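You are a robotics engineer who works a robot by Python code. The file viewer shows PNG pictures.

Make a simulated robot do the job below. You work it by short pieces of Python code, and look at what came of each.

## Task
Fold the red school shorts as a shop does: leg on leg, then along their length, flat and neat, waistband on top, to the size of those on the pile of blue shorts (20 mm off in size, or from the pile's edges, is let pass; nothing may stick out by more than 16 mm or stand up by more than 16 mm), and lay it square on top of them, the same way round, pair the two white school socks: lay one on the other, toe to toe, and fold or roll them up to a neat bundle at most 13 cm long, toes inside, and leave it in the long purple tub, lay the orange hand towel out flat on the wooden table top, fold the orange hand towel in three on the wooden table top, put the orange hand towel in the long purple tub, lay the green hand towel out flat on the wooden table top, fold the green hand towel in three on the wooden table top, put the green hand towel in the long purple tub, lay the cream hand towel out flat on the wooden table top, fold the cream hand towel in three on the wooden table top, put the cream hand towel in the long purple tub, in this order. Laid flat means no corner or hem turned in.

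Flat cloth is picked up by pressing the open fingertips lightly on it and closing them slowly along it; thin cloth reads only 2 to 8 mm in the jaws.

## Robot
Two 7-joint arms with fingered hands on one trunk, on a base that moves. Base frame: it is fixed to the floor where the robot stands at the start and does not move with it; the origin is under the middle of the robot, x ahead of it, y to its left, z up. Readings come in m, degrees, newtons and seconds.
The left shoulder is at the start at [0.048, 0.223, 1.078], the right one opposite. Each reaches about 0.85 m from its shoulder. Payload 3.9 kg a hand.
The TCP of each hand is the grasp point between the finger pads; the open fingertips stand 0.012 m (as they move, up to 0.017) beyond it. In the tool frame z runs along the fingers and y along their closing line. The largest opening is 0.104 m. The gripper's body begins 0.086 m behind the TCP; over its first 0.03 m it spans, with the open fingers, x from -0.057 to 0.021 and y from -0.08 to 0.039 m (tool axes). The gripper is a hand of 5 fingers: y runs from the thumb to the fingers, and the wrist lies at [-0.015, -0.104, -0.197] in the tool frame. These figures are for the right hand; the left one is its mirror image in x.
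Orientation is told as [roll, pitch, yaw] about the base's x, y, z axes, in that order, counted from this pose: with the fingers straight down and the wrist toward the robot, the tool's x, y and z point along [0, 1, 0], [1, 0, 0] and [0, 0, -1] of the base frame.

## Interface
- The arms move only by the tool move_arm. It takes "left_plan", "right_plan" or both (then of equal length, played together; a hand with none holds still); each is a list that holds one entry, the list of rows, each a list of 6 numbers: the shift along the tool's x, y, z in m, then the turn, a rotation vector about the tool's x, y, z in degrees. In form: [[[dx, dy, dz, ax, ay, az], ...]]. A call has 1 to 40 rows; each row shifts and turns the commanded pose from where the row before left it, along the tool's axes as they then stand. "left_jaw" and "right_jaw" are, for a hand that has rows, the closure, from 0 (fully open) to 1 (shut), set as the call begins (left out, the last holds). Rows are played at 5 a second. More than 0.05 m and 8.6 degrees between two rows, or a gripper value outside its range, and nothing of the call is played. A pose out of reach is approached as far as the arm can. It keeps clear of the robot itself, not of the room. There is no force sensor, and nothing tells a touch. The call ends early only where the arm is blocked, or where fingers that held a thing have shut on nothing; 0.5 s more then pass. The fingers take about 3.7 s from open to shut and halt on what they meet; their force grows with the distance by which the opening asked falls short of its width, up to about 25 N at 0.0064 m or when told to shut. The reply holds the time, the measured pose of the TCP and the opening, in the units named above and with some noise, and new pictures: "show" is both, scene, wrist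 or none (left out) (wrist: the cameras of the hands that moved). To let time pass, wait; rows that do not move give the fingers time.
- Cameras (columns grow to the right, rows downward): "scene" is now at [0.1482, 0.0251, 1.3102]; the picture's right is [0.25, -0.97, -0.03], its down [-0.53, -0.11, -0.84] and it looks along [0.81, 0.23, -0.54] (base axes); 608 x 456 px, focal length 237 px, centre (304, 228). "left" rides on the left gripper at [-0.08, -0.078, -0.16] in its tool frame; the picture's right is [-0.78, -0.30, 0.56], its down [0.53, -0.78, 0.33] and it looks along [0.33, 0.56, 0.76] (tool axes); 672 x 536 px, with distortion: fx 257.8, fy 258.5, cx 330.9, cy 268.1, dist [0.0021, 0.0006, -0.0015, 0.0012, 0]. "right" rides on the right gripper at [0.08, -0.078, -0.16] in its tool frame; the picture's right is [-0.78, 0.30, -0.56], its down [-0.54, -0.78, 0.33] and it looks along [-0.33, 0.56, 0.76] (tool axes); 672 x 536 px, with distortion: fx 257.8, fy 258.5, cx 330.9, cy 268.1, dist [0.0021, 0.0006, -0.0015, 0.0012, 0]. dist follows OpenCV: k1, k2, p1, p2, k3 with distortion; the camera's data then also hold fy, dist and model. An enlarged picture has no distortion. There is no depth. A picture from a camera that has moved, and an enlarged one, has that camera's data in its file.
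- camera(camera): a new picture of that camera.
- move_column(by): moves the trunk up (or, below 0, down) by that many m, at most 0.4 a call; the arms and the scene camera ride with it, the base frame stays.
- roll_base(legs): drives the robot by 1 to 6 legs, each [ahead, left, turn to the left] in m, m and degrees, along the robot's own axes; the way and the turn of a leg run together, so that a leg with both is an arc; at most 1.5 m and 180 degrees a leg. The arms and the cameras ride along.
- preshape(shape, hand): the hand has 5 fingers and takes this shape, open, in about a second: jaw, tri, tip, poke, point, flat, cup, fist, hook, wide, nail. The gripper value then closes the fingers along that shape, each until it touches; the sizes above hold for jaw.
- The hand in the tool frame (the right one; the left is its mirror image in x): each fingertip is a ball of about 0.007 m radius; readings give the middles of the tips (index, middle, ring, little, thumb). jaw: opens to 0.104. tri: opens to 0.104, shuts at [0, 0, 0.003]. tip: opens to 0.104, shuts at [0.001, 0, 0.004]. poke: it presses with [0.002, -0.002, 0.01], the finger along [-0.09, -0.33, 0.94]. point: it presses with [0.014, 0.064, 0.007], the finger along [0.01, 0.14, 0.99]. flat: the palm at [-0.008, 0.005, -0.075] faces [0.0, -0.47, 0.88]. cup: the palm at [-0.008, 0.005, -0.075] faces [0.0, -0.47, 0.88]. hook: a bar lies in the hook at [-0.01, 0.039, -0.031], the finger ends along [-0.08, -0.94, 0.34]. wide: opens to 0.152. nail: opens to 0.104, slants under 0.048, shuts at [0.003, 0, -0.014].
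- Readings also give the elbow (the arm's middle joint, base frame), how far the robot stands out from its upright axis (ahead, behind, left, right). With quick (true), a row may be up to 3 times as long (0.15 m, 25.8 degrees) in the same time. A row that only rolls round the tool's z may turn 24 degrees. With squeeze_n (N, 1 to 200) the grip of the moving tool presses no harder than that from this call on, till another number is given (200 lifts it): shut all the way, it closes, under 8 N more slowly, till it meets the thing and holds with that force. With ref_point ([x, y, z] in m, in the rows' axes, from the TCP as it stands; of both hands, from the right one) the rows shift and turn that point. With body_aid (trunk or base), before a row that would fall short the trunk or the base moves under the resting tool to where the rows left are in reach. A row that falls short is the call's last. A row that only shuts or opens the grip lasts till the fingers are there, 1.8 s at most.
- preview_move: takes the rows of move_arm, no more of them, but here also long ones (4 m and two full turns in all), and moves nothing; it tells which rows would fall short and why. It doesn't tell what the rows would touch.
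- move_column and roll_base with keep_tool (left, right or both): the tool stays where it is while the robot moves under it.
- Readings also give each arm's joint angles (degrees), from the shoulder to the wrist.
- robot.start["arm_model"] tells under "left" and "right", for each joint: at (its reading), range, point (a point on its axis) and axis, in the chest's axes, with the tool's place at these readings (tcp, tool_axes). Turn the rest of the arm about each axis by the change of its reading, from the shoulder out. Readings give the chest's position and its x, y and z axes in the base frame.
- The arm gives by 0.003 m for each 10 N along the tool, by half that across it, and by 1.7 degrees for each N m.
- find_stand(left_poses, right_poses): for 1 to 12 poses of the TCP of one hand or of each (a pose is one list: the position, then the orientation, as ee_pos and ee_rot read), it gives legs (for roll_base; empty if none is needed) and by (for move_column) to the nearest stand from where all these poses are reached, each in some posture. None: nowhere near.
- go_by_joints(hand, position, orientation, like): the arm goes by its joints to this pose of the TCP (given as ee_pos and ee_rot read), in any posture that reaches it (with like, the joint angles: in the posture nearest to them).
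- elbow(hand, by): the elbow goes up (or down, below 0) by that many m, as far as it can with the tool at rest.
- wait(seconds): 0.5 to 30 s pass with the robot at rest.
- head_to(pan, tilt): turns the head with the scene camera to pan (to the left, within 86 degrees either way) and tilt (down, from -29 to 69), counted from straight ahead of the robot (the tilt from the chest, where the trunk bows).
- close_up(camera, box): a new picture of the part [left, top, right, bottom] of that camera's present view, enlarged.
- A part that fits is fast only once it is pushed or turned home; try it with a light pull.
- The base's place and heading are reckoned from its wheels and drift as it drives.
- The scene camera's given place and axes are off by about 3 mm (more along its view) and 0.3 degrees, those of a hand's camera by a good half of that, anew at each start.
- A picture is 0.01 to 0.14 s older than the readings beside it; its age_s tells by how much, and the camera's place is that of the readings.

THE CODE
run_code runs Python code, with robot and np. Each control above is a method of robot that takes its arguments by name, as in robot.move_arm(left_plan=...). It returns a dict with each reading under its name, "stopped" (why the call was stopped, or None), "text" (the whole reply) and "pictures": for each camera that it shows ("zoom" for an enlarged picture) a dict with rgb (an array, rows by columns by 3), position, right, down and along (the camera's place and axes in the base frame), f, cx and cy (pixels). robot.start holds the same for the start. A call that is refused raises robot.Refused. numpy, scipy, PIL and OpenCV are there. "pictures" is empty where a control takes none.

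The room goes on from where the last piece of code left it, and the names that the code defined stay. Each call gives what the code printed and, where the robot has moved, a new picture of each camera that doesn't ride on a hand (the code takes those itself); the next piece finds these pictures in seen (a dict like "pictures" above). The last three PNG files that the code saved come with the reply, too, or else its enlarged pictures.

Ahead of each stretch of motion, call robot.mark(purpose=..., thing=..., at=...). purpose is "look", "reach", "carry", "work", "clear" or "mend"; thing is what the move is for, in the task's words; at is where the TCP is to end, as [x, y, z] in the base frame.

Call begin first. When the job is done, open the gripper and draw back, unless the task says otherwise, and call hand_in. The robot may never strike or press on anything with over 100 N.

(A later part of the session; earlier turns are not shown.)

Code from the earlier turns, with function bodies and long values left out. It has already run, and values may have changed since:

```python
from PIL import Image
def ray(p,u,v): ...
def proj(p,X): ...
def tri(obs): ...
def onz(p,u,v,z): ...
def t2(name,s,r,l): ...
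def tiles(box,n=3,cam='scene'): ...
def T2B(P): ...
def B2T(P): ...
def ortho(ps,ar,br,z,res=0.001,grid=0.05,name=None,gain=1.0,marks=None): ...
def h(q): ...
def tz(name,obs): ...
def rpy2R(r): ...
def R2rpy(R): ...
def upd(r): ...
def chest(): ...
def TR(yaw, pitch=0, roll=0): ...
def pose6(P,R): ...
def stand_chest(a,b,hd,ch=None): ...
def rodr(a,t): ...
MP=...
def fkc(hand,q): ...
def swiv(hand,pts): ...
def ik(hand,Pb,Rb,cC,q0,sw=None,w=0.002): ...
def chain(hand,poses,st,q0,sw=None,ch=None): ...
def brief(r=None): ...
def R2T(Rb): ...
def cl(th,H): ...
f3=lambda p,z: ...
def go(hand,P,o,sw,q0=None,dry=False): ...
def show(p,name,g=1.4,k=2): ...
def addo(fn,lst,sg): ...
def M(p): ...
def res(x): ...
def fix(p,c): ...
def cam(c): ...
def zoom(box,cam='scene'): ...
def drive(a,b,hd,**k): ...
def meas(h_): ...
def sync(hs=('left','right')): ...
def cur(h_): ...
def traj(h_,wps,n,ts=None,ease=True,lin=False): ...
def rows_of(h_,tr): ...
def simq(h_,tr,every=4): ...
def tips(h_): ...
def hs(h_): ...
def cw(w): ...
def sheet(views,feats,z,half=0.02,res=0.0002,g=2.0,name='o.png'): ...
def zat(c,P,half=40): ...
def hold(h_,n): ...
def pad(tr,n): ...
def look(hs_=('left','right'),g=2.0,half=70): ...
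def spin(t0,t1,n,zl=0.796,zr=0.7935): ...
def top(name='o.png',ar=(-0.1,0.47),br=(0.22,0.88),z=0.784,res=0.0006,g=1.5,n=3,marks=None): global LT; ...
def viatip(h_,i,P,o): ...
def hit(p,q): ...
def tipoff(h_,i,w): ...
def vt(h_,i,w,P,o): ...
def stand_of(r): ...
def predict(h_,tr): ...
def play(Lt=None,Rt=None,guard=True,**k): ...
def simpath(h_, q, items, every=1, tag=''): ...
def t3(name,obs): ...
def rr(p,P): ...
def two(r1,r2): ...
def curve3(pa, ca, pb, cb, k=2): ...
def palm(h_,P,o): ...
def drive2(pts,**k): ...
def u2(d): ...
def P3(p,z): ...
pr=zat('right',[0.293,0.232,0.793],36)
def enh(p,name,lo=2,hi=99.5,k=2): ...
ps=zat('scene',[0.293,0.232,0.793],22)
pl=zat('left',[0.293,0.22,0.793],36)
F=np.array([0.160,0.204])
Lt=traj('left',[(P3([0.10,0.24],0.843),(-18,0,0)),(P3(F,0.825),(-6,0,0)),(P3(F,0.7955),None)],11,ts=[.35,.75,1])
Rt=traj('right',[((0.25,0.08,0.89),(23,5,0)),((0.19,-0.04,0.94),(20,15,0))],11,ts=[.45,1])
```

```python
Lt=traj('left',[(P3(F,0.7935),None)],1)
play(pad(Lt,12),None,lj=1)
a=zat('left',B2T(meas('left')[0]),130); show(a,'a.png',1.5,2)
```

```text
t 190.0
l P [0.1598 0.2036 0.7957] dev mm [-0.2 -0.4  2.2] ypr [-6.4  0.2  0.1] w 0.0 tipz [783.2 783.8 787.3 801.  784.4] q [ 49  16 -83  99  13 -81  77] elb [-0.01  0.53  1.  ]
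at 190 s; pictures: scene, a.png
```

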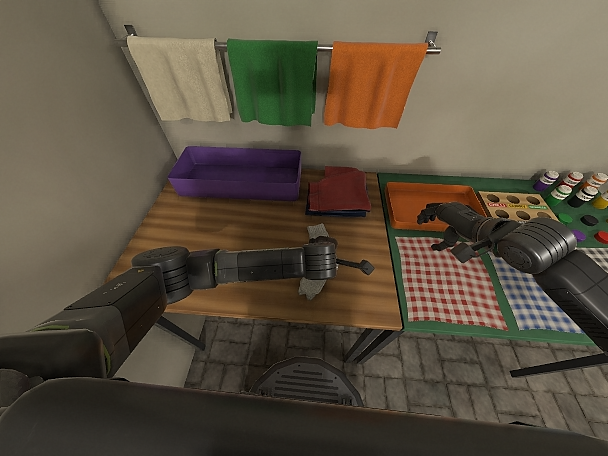

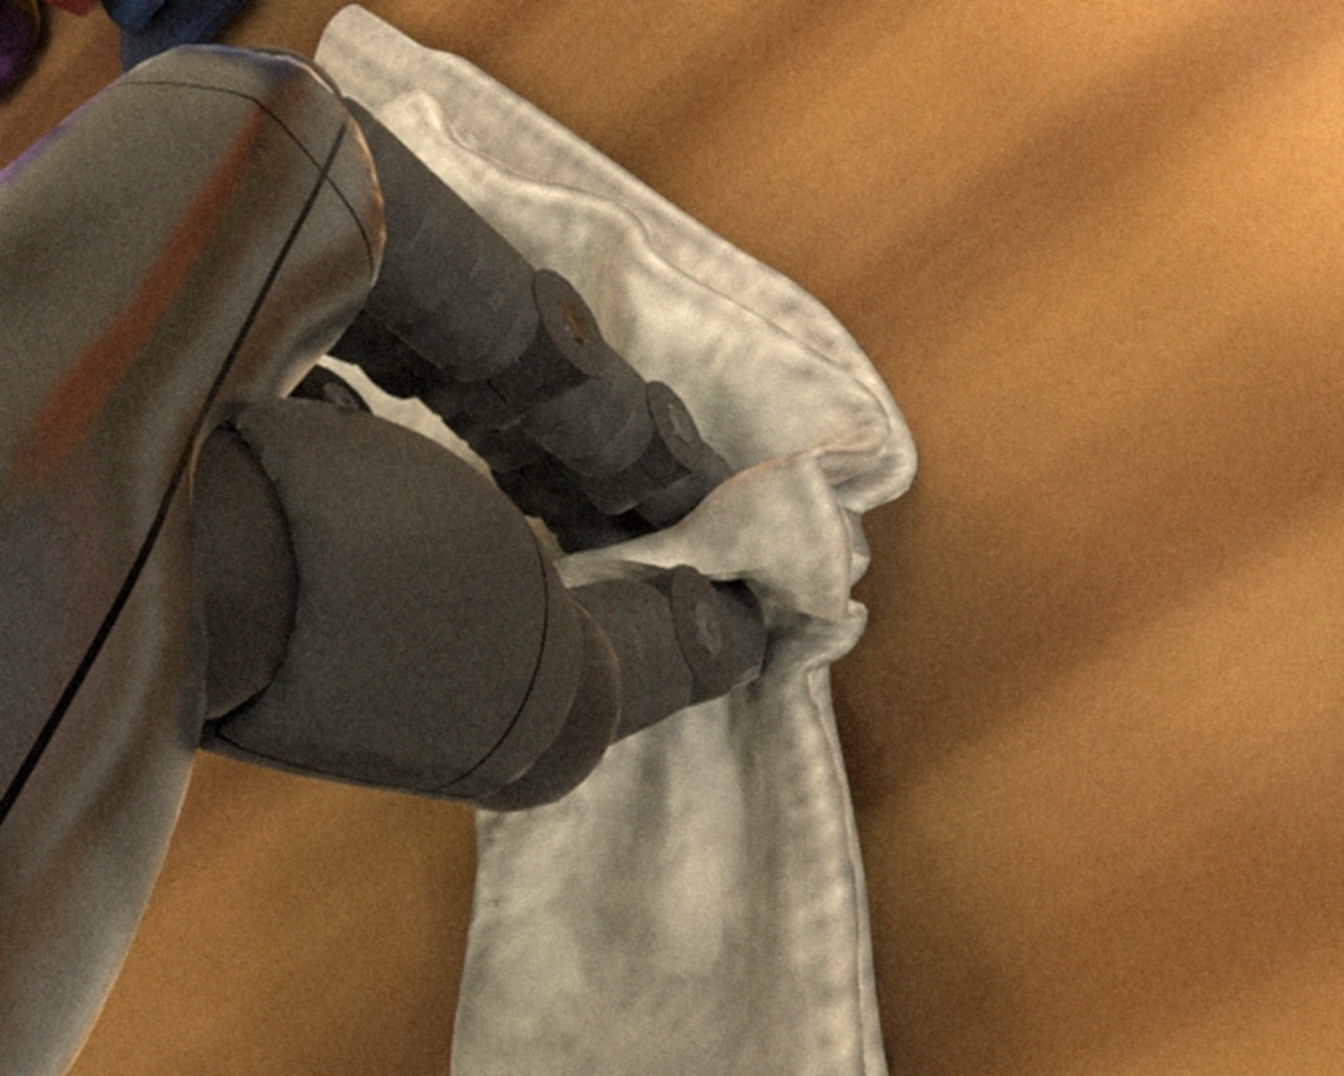

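```python
robot.mark(purpose='work',thing='white school socks',at=list(map(float,T2B([0.215,0.222,0.925]))))
Lt=traj('left',[((0.172,0.208,0.855),(-6,8,0)),((0.215,0.222,0.925),(-6,28,0))],10,ts=[.45,1])
play(Lt,None)
a=zat('left',[0.21,0.22,0.86],130); show(a,'a.png',1.5,2)
b=zat('right',[0.21,0.22,0.86],110); show(b,'b.png',1.5,2)
c=zat('scene',[0.21,0.22,0.85],60); show(c,'c.png',1.5,2)
```

```text
t 192.6
l P [0.215  0.2219 0.9252] dev mm [ 0.  -0.1  0.2] ypr [-5.9 27.8 -0. ] w 0.0 tipz [916.5 916.9 917.  930.  909.2] q [ 55  21 -84 113  -8 -86  82] elb [0.01 0.56 1.03]
at 193 s; pictures: scene, a.png, b.png, c.png
```

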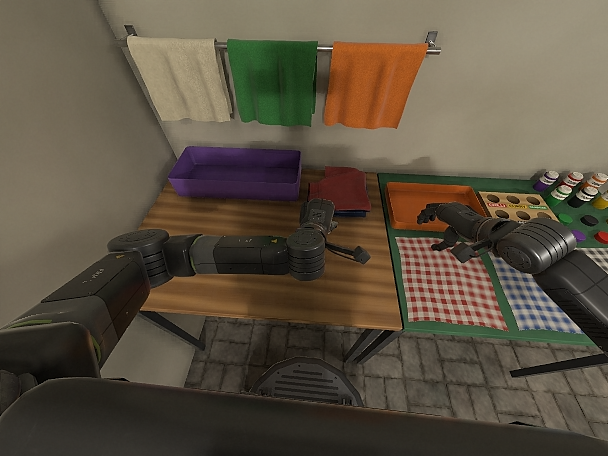

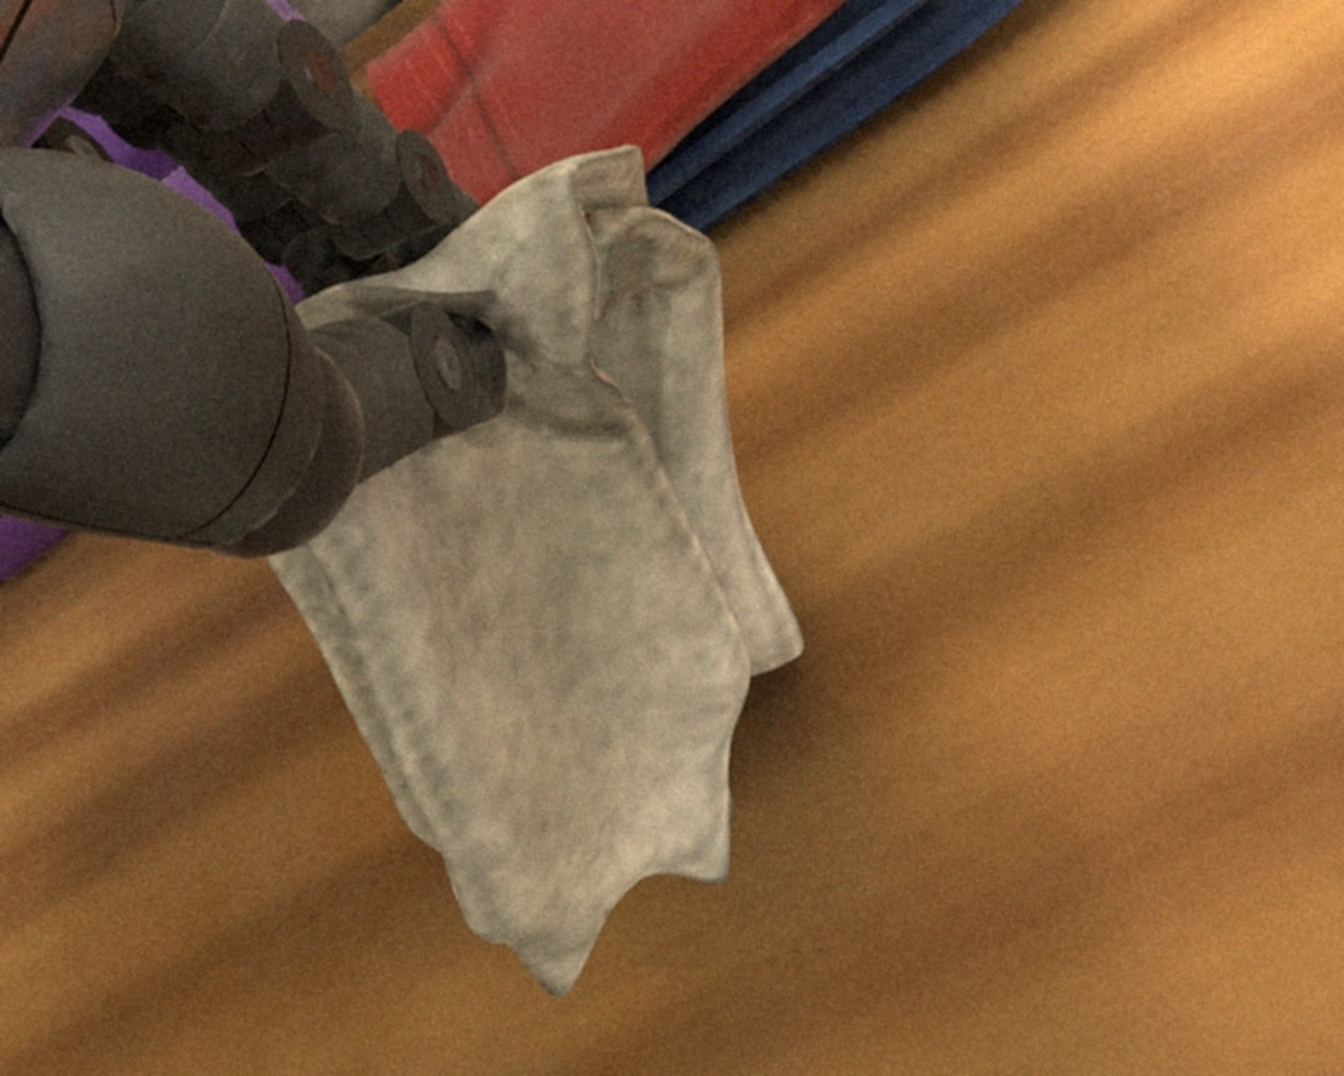

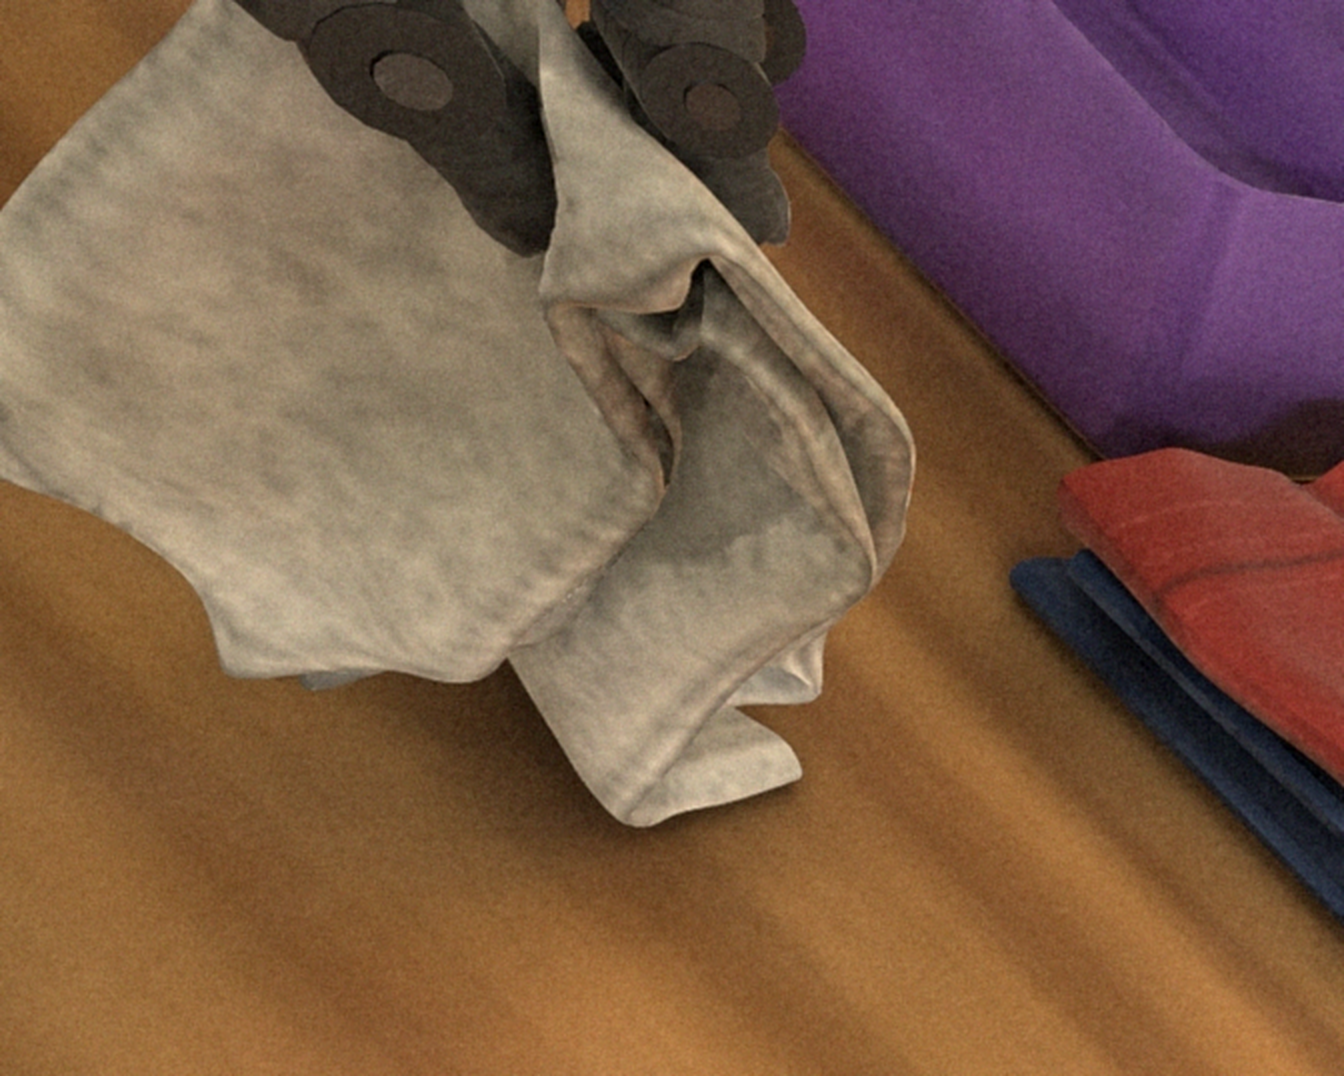

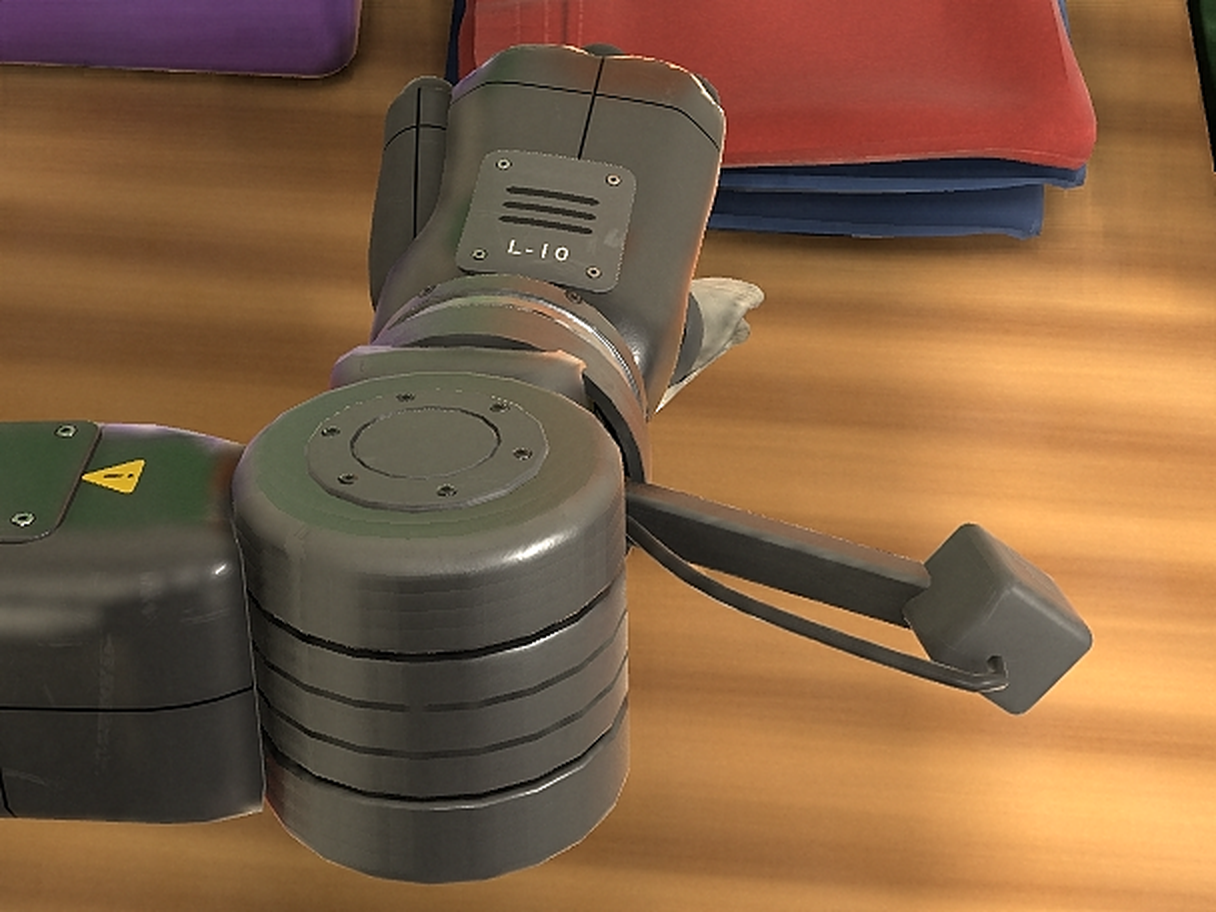

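```python
b2=zat('right',[0.18,0.22,0.86],170); show(b2,'b.png',1.5,2)
tz('toeR',[(a,(727,880)),(b,(228,672))])
tz('foot edge',[(a,(750,675)),(b,(480,680))])
tz('cuffbend',[(a,(802,650)),(b,(632,825))])
tz('heel',[(a,(715,245)),(b,(872,580))])
```

```text
toeR [0.1866 0.2495 0.8086] [0.0019, 0.0019]
foot edge [0.2053 0.2275 0.8259] [0.0013, 0.0013]
cuffbend [0.2316 0.2287 0.7861] [0.0018, 0.0018]
heel [0.23   0.1871 0.8846] [0.0032, 0.0032]
at 193 s; pictures: b.png
```

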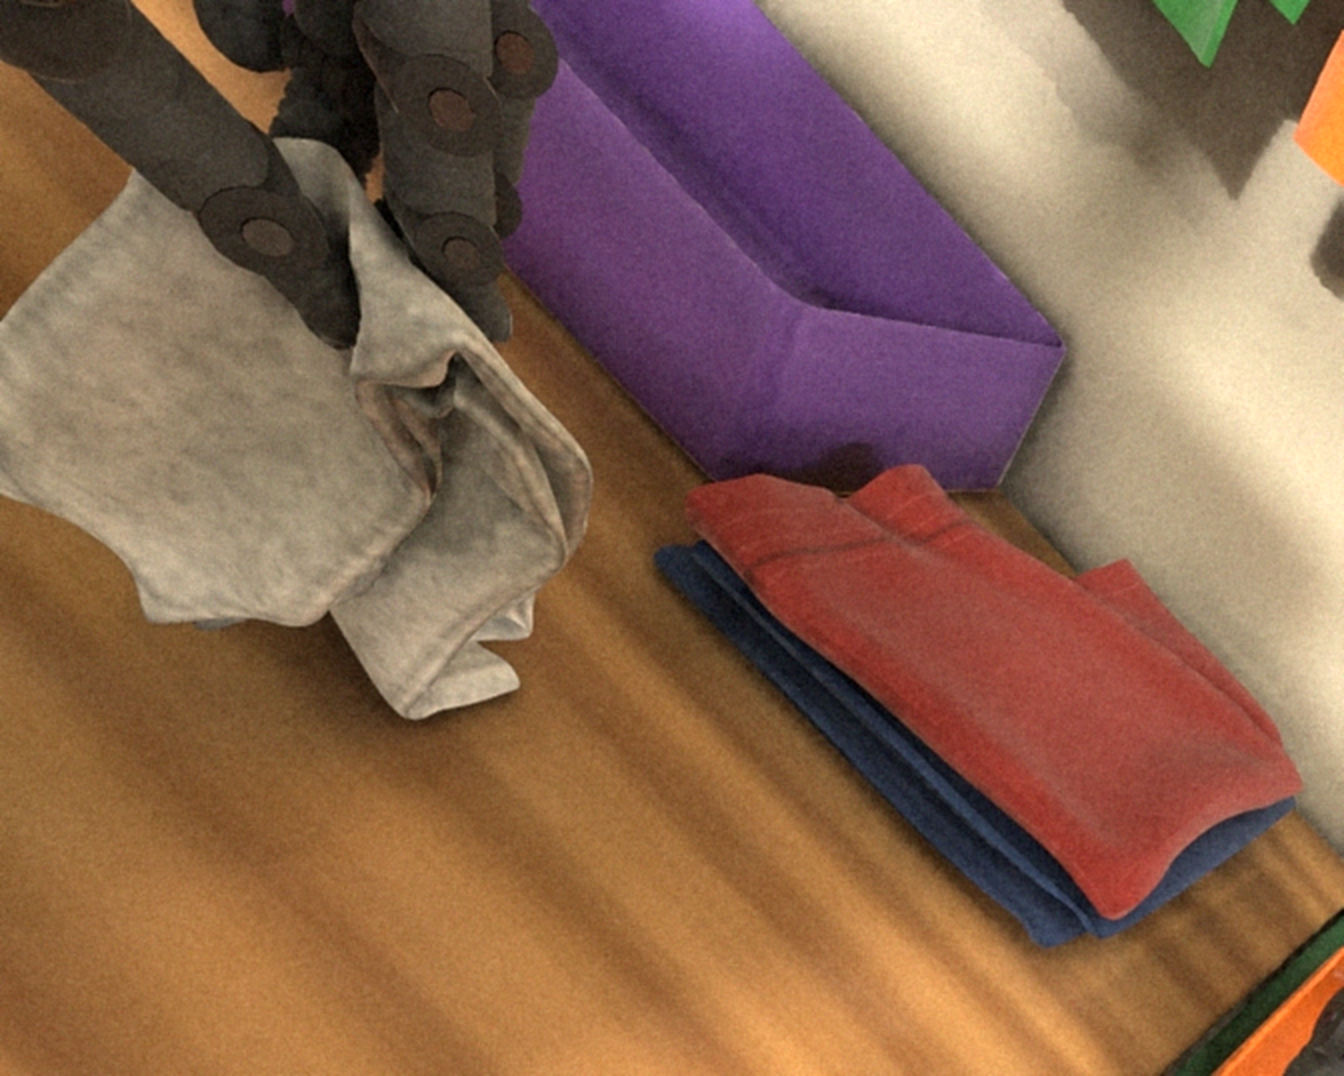

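```python
Lt=traj('left',[((0.195,0.222,0.908),(-14,44,0)),((0.150,0.218,0.878),(-20,46,0)),((0.110,0.215,0.838),(-24,46,0)),((0.085,0.213,0.806),(-24,44,0))],14,ts=[.25,.52,.78,1])
play(Lt,None,dry=True); print(MP['left'][3])
```

```text
left max step 0.021 m 5.0 deg
every row is in reach
  l 3 [ 50  27 -94 114 -34 -76  92] e 0.000 elb [-0.02  0.59  1.02] wr [-0.01  0.29  0.98]
  l 7 [  44   30 -101  115  -48  -71   99] e 0.000 elb [-0.05  0.6   1.  ] wr [-0.06  0.31  0.93]
  l 11 [  39   29 -106  111  -57  -71  104] e 0.000 elb [-0.07  0.6   0.98] wr [-0.09  0.31  0.88]
  l 13 [  37   29 -107  110  -57  -72  104] e 0.000 elb [-0.07  0.6   0.98] wr [-0.1   0.31  0.88]
[[ -66.  170.]
 [ -23.  147.]
 [-147.  147.]
 [   2.  144.]
 [-164.  164.]
 [-115.  115.]
 [-172.  172.]]
at 193 s; pictures: scene
```

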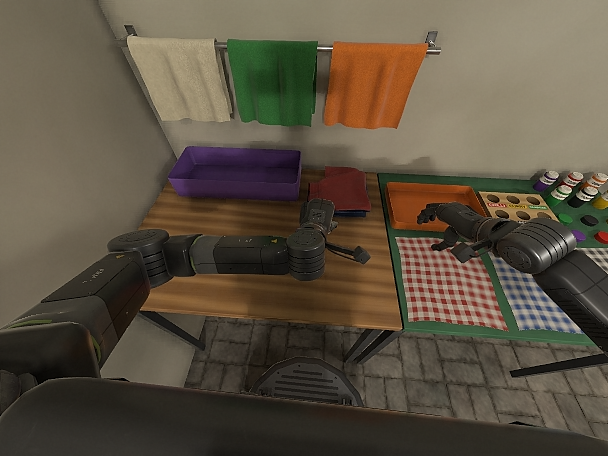

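```python
robot.mark(purpose='work',thing='white school socks',at=list(map(float,T2B([0.085,0.213,0.806]))))
play(Lt,None)
a=zat('left',[0.13,0.22,0.80],130); show(a,'a.png',1.5,2)
b=zat('right',[0.16,0.22,0.80],110); show(b,'b.png',1.5,2)
top('o.png',ar=(0.0,0.36),br=(0.08,0.36),z=0.792,res=0.0004,g=1.4)
```

```text
t 197.0
l P [0.0849 0.2132 0.8065] dev mm [-0.1  0.2  0.5] ypr [-24.1  44.1  -0. ] w 0.0 tipz [801.2 800.4 800.1 809.8 788.6] q [  38   29 -107  110  -57  -72  104] elb [-0.07  0.6   0.98]
at 197 s; pictures: scene, a.png, b.png, o.png
```

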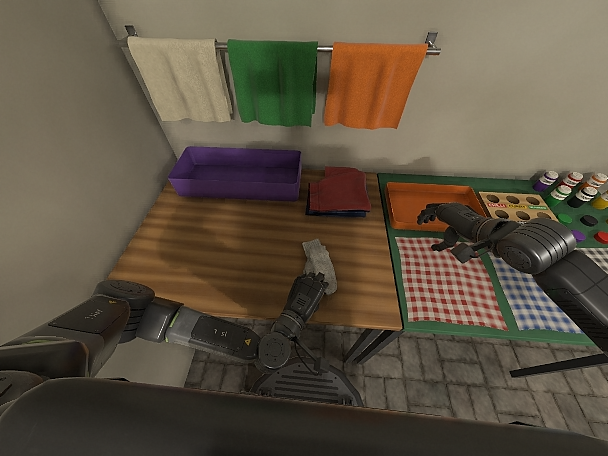

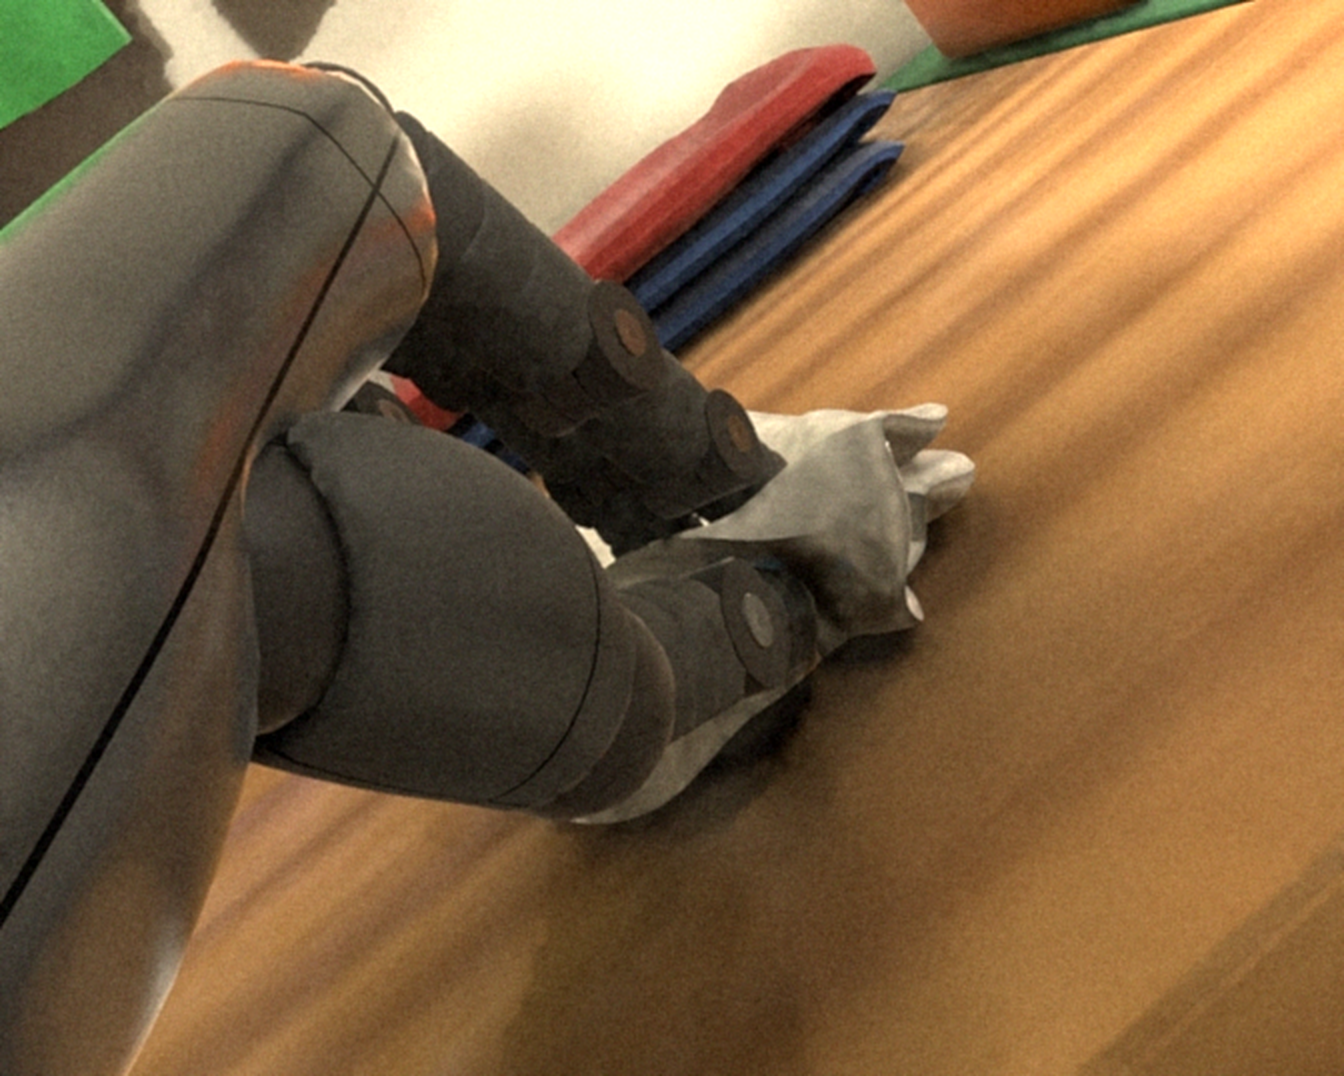

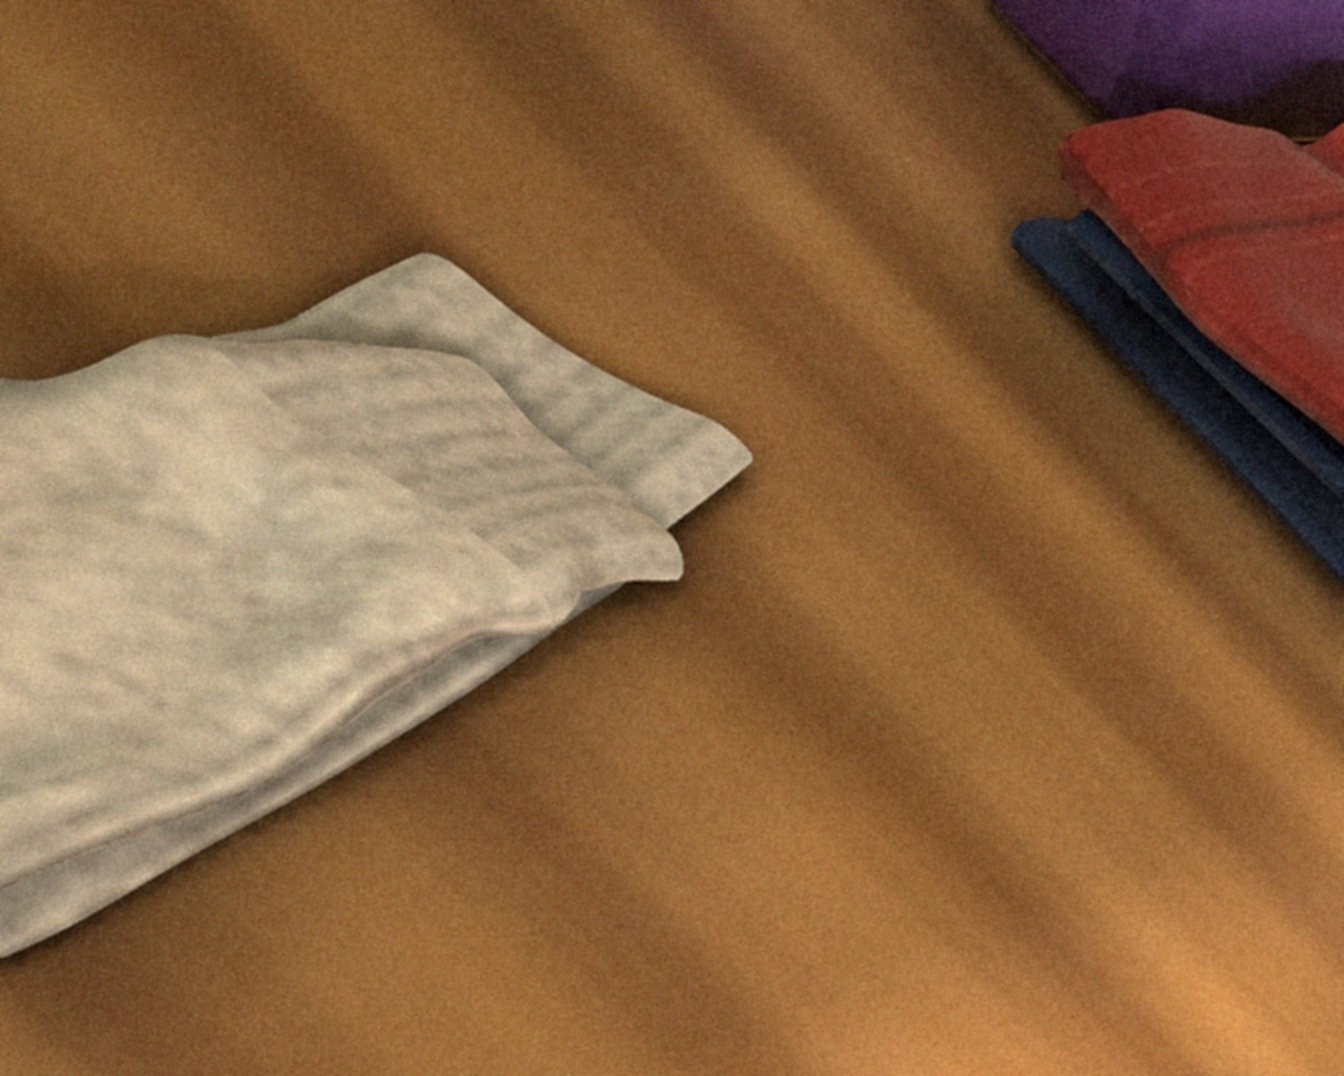

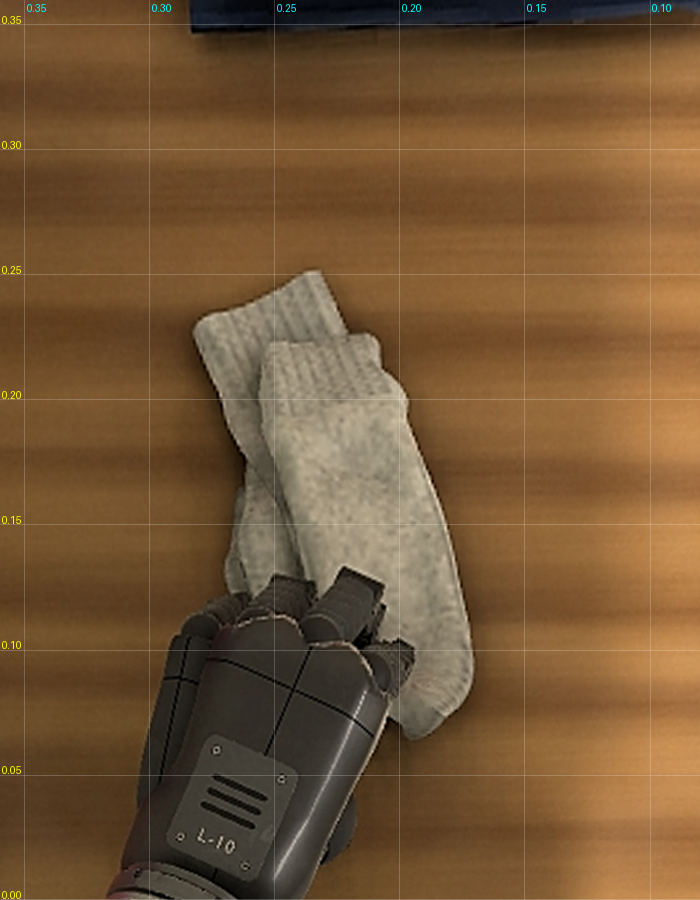

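```python
robot.mark(purpose='clear',thing='white school socks',at=list(map(float,T2B([0.04,0.235,0.86]))))
Lt=traj('left',[((0.080,0.215,0.812),None),((0.060,0.224,0.822),(-24,42,0)),((0.035,0.237,0.835),(-24,36,0)),((0.035,0.245,0.865),(-16,22,0))],11,ts=[.3,.55,.78,1],ease=False)
play(Lt,None,lj=cw(0.056))
a=zat('left',[0.13,0.23,0.79],120); show(a,'a.png',1.5,2)
b=zat('right',[0.16,0.22,0.80],150); show(b,'b.png',1.5,2)
top('o.png',ar=(0.0,0.30),br=(0.10,0.36),z=0.792,res=0.0004,g=1.4)
```

```text
t 200.1
l P [0.0349 0.2452 0.8653] dev mm [-0.1  0.2  0.3] ypr [-16.   22.1   0.3] w 0.0575 tipz [867.2 868.  871.3 882.9 841.8] q [ 40  30 -98 134 -24 -92  82] elb [-0.06  0.6   0.99]
at 200 s; pictures: scene, a.png, b.png, o.png
```

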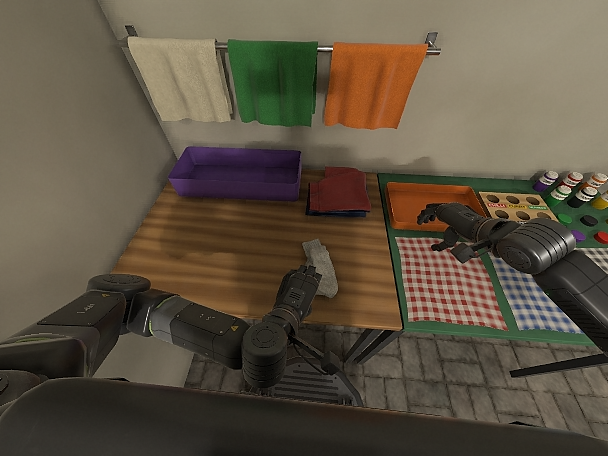

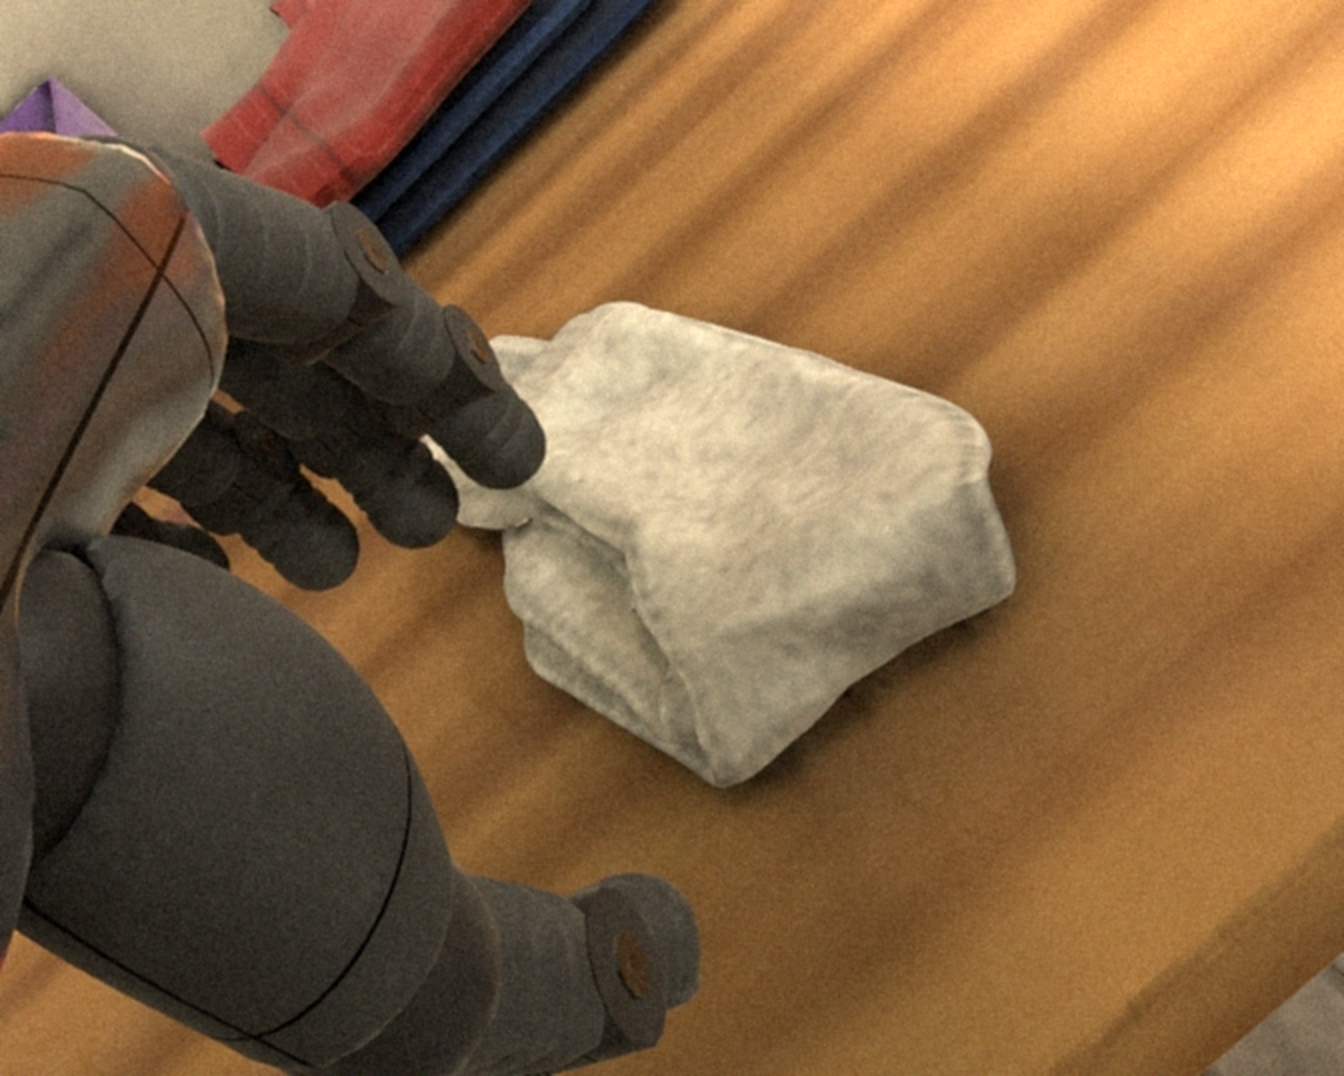

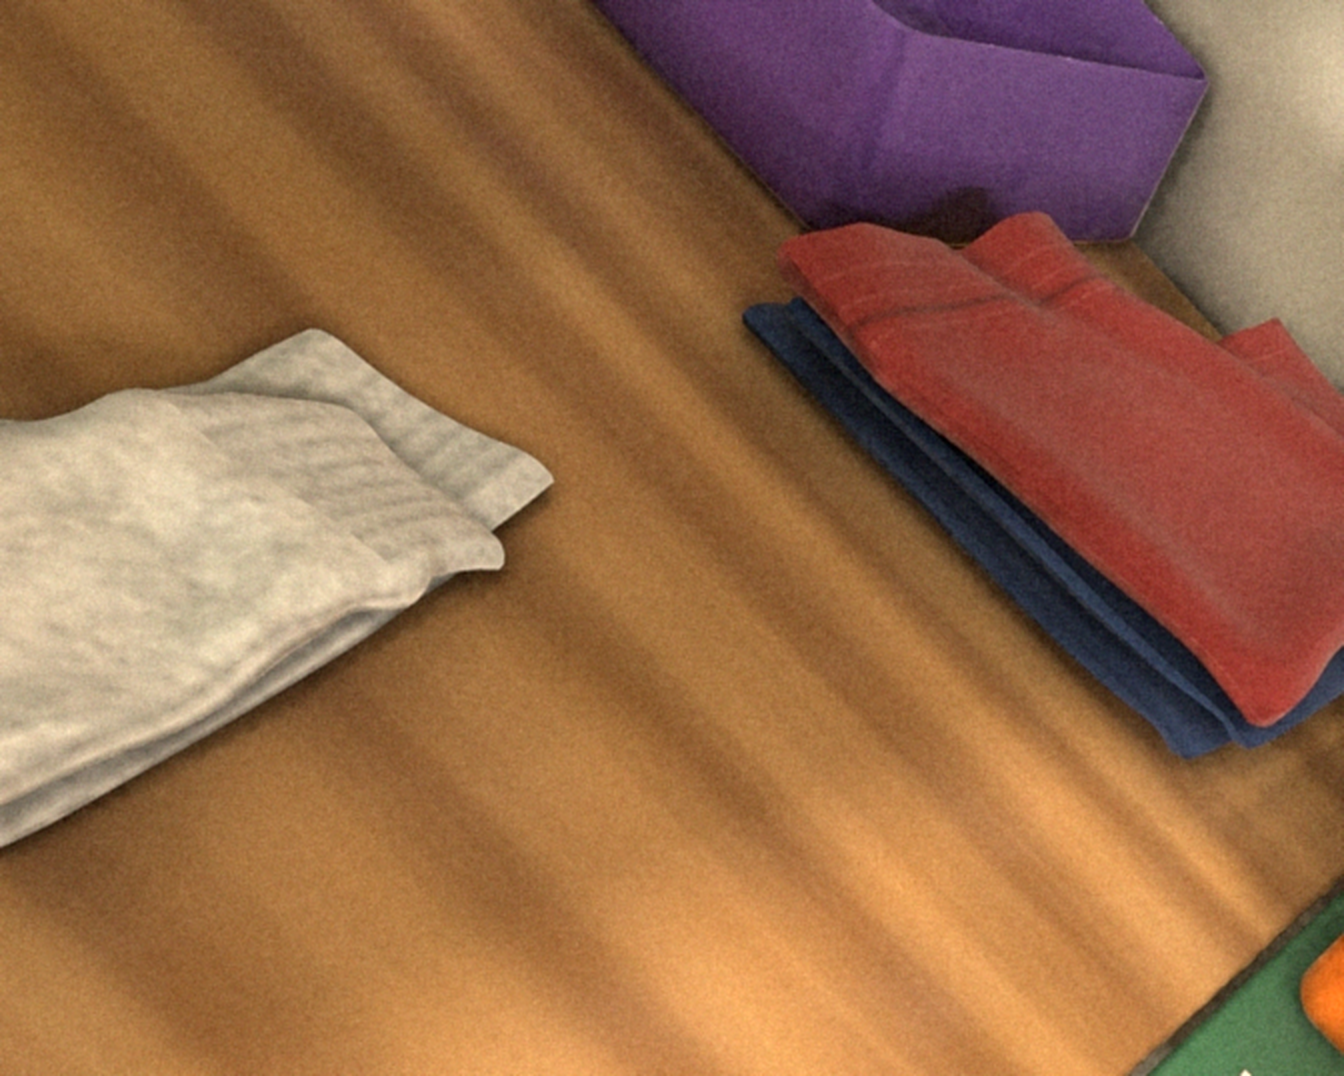

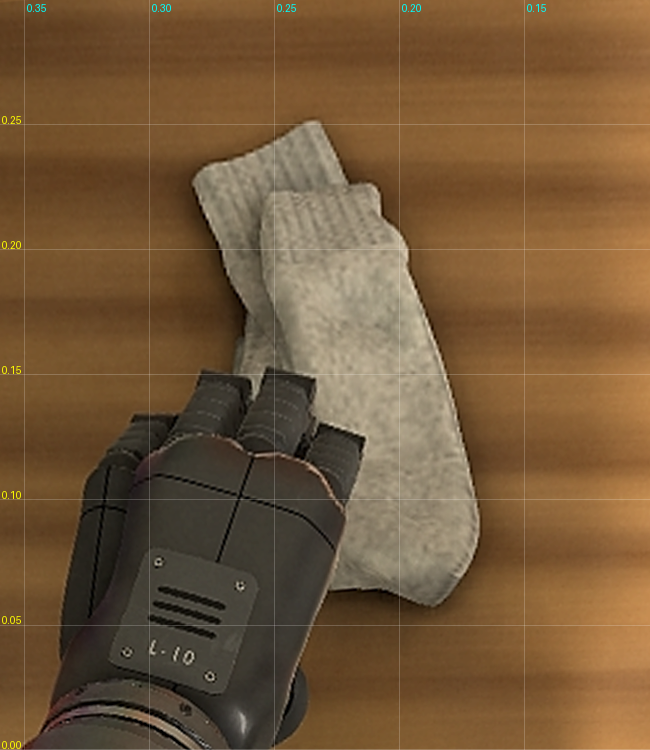

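```python
ortho([a],(0.0,0.30),(0.10,0.36),0.784,res=0.0004,name='a.png',gain=1.5)
ortho([b],(0.0,0.30),(0.10,0.36),0.784,res=0.0004,name='b.png',gain=1.5)
top('o.png',ar=(0.0,0.30),br=(0.10,0.36),z=0.784,res=0.0004,g=1.4)
```

```text
at 200 s; pictures: a.png, b.png, o.png
```

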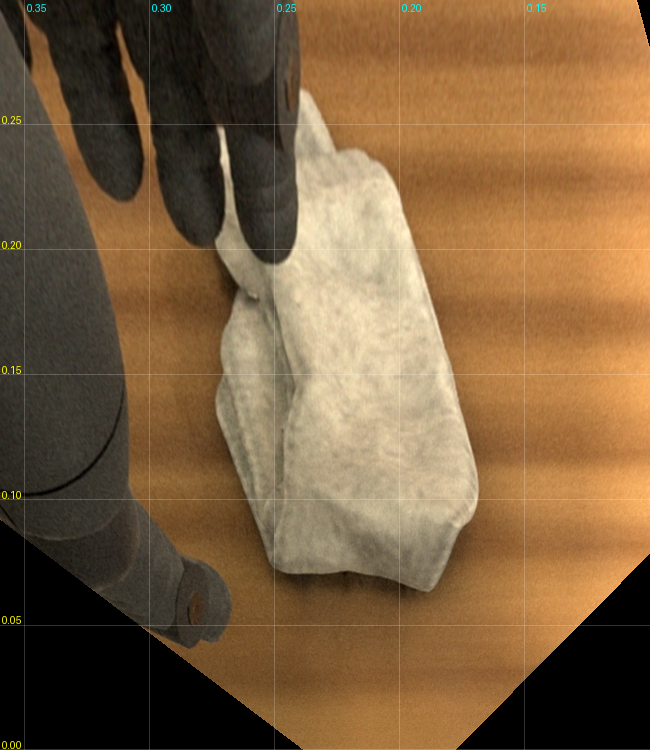

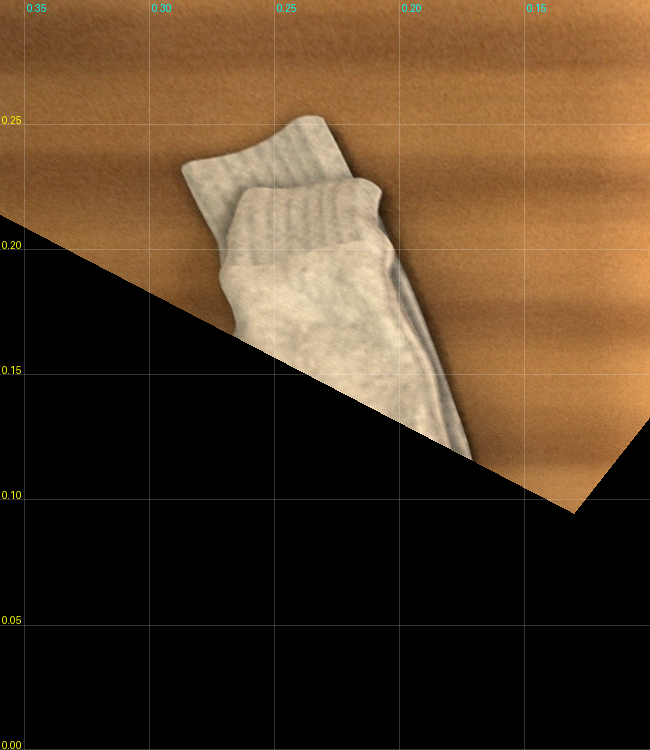

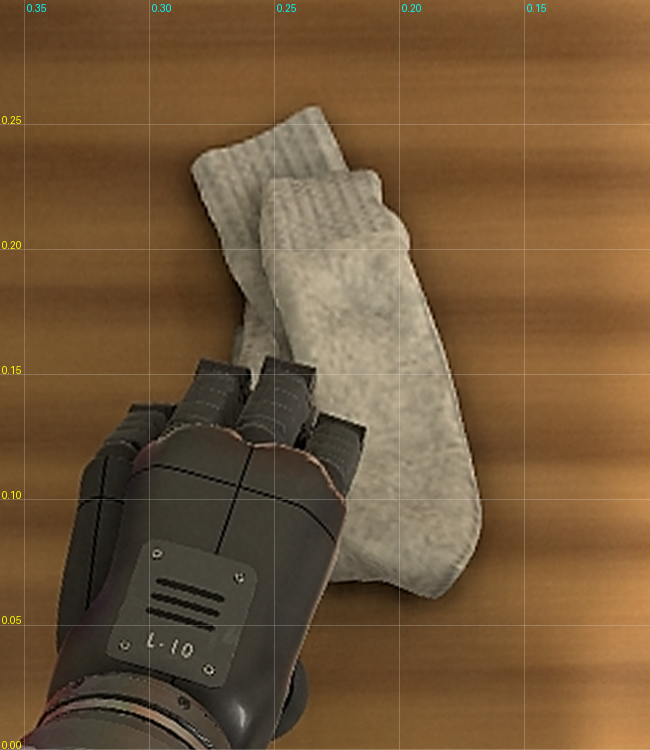

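```python
G=np.array([0.144,0.226])
robot.mark(purpose='reach',thing='white school socks',at=list(map(float,T2B(P3(G,0.799)))))
Lt=traj('left',[((0.11,0.232,0.862),(2,6,0)),(P3(G,0.835),(10,0,0)),(P3(G,0.7995),None)],11,ts=[.45,.72,1])
play(Lt,None)
print(tips('left'))
a=zat('left',B2T(meas('left')[0]),130); show(a,'a.png',1.5,2)
```

```text
t 202.7
l P [0.1445 0.226  0.7999] dev mm [ 0.5 -0.   0.4] ypr [ 9.9 -0.  -0.1] w 0.0575 tipz [788.5 789.3 792.3 804.3 789.7] q [ 41  14 -76 102   5 -95  84] elb [-0.04  0.52  0.97]
[[0.1797 0.2261 0.7955]
 [0.1767 0.2427 0.7963]
 [0.1749 0.2595 0.7993]
 [0.1732 0.2745 0.8113]
 [0.109  0.2203 0.7967]]
at 203 s; pictures: scene, a.png
```

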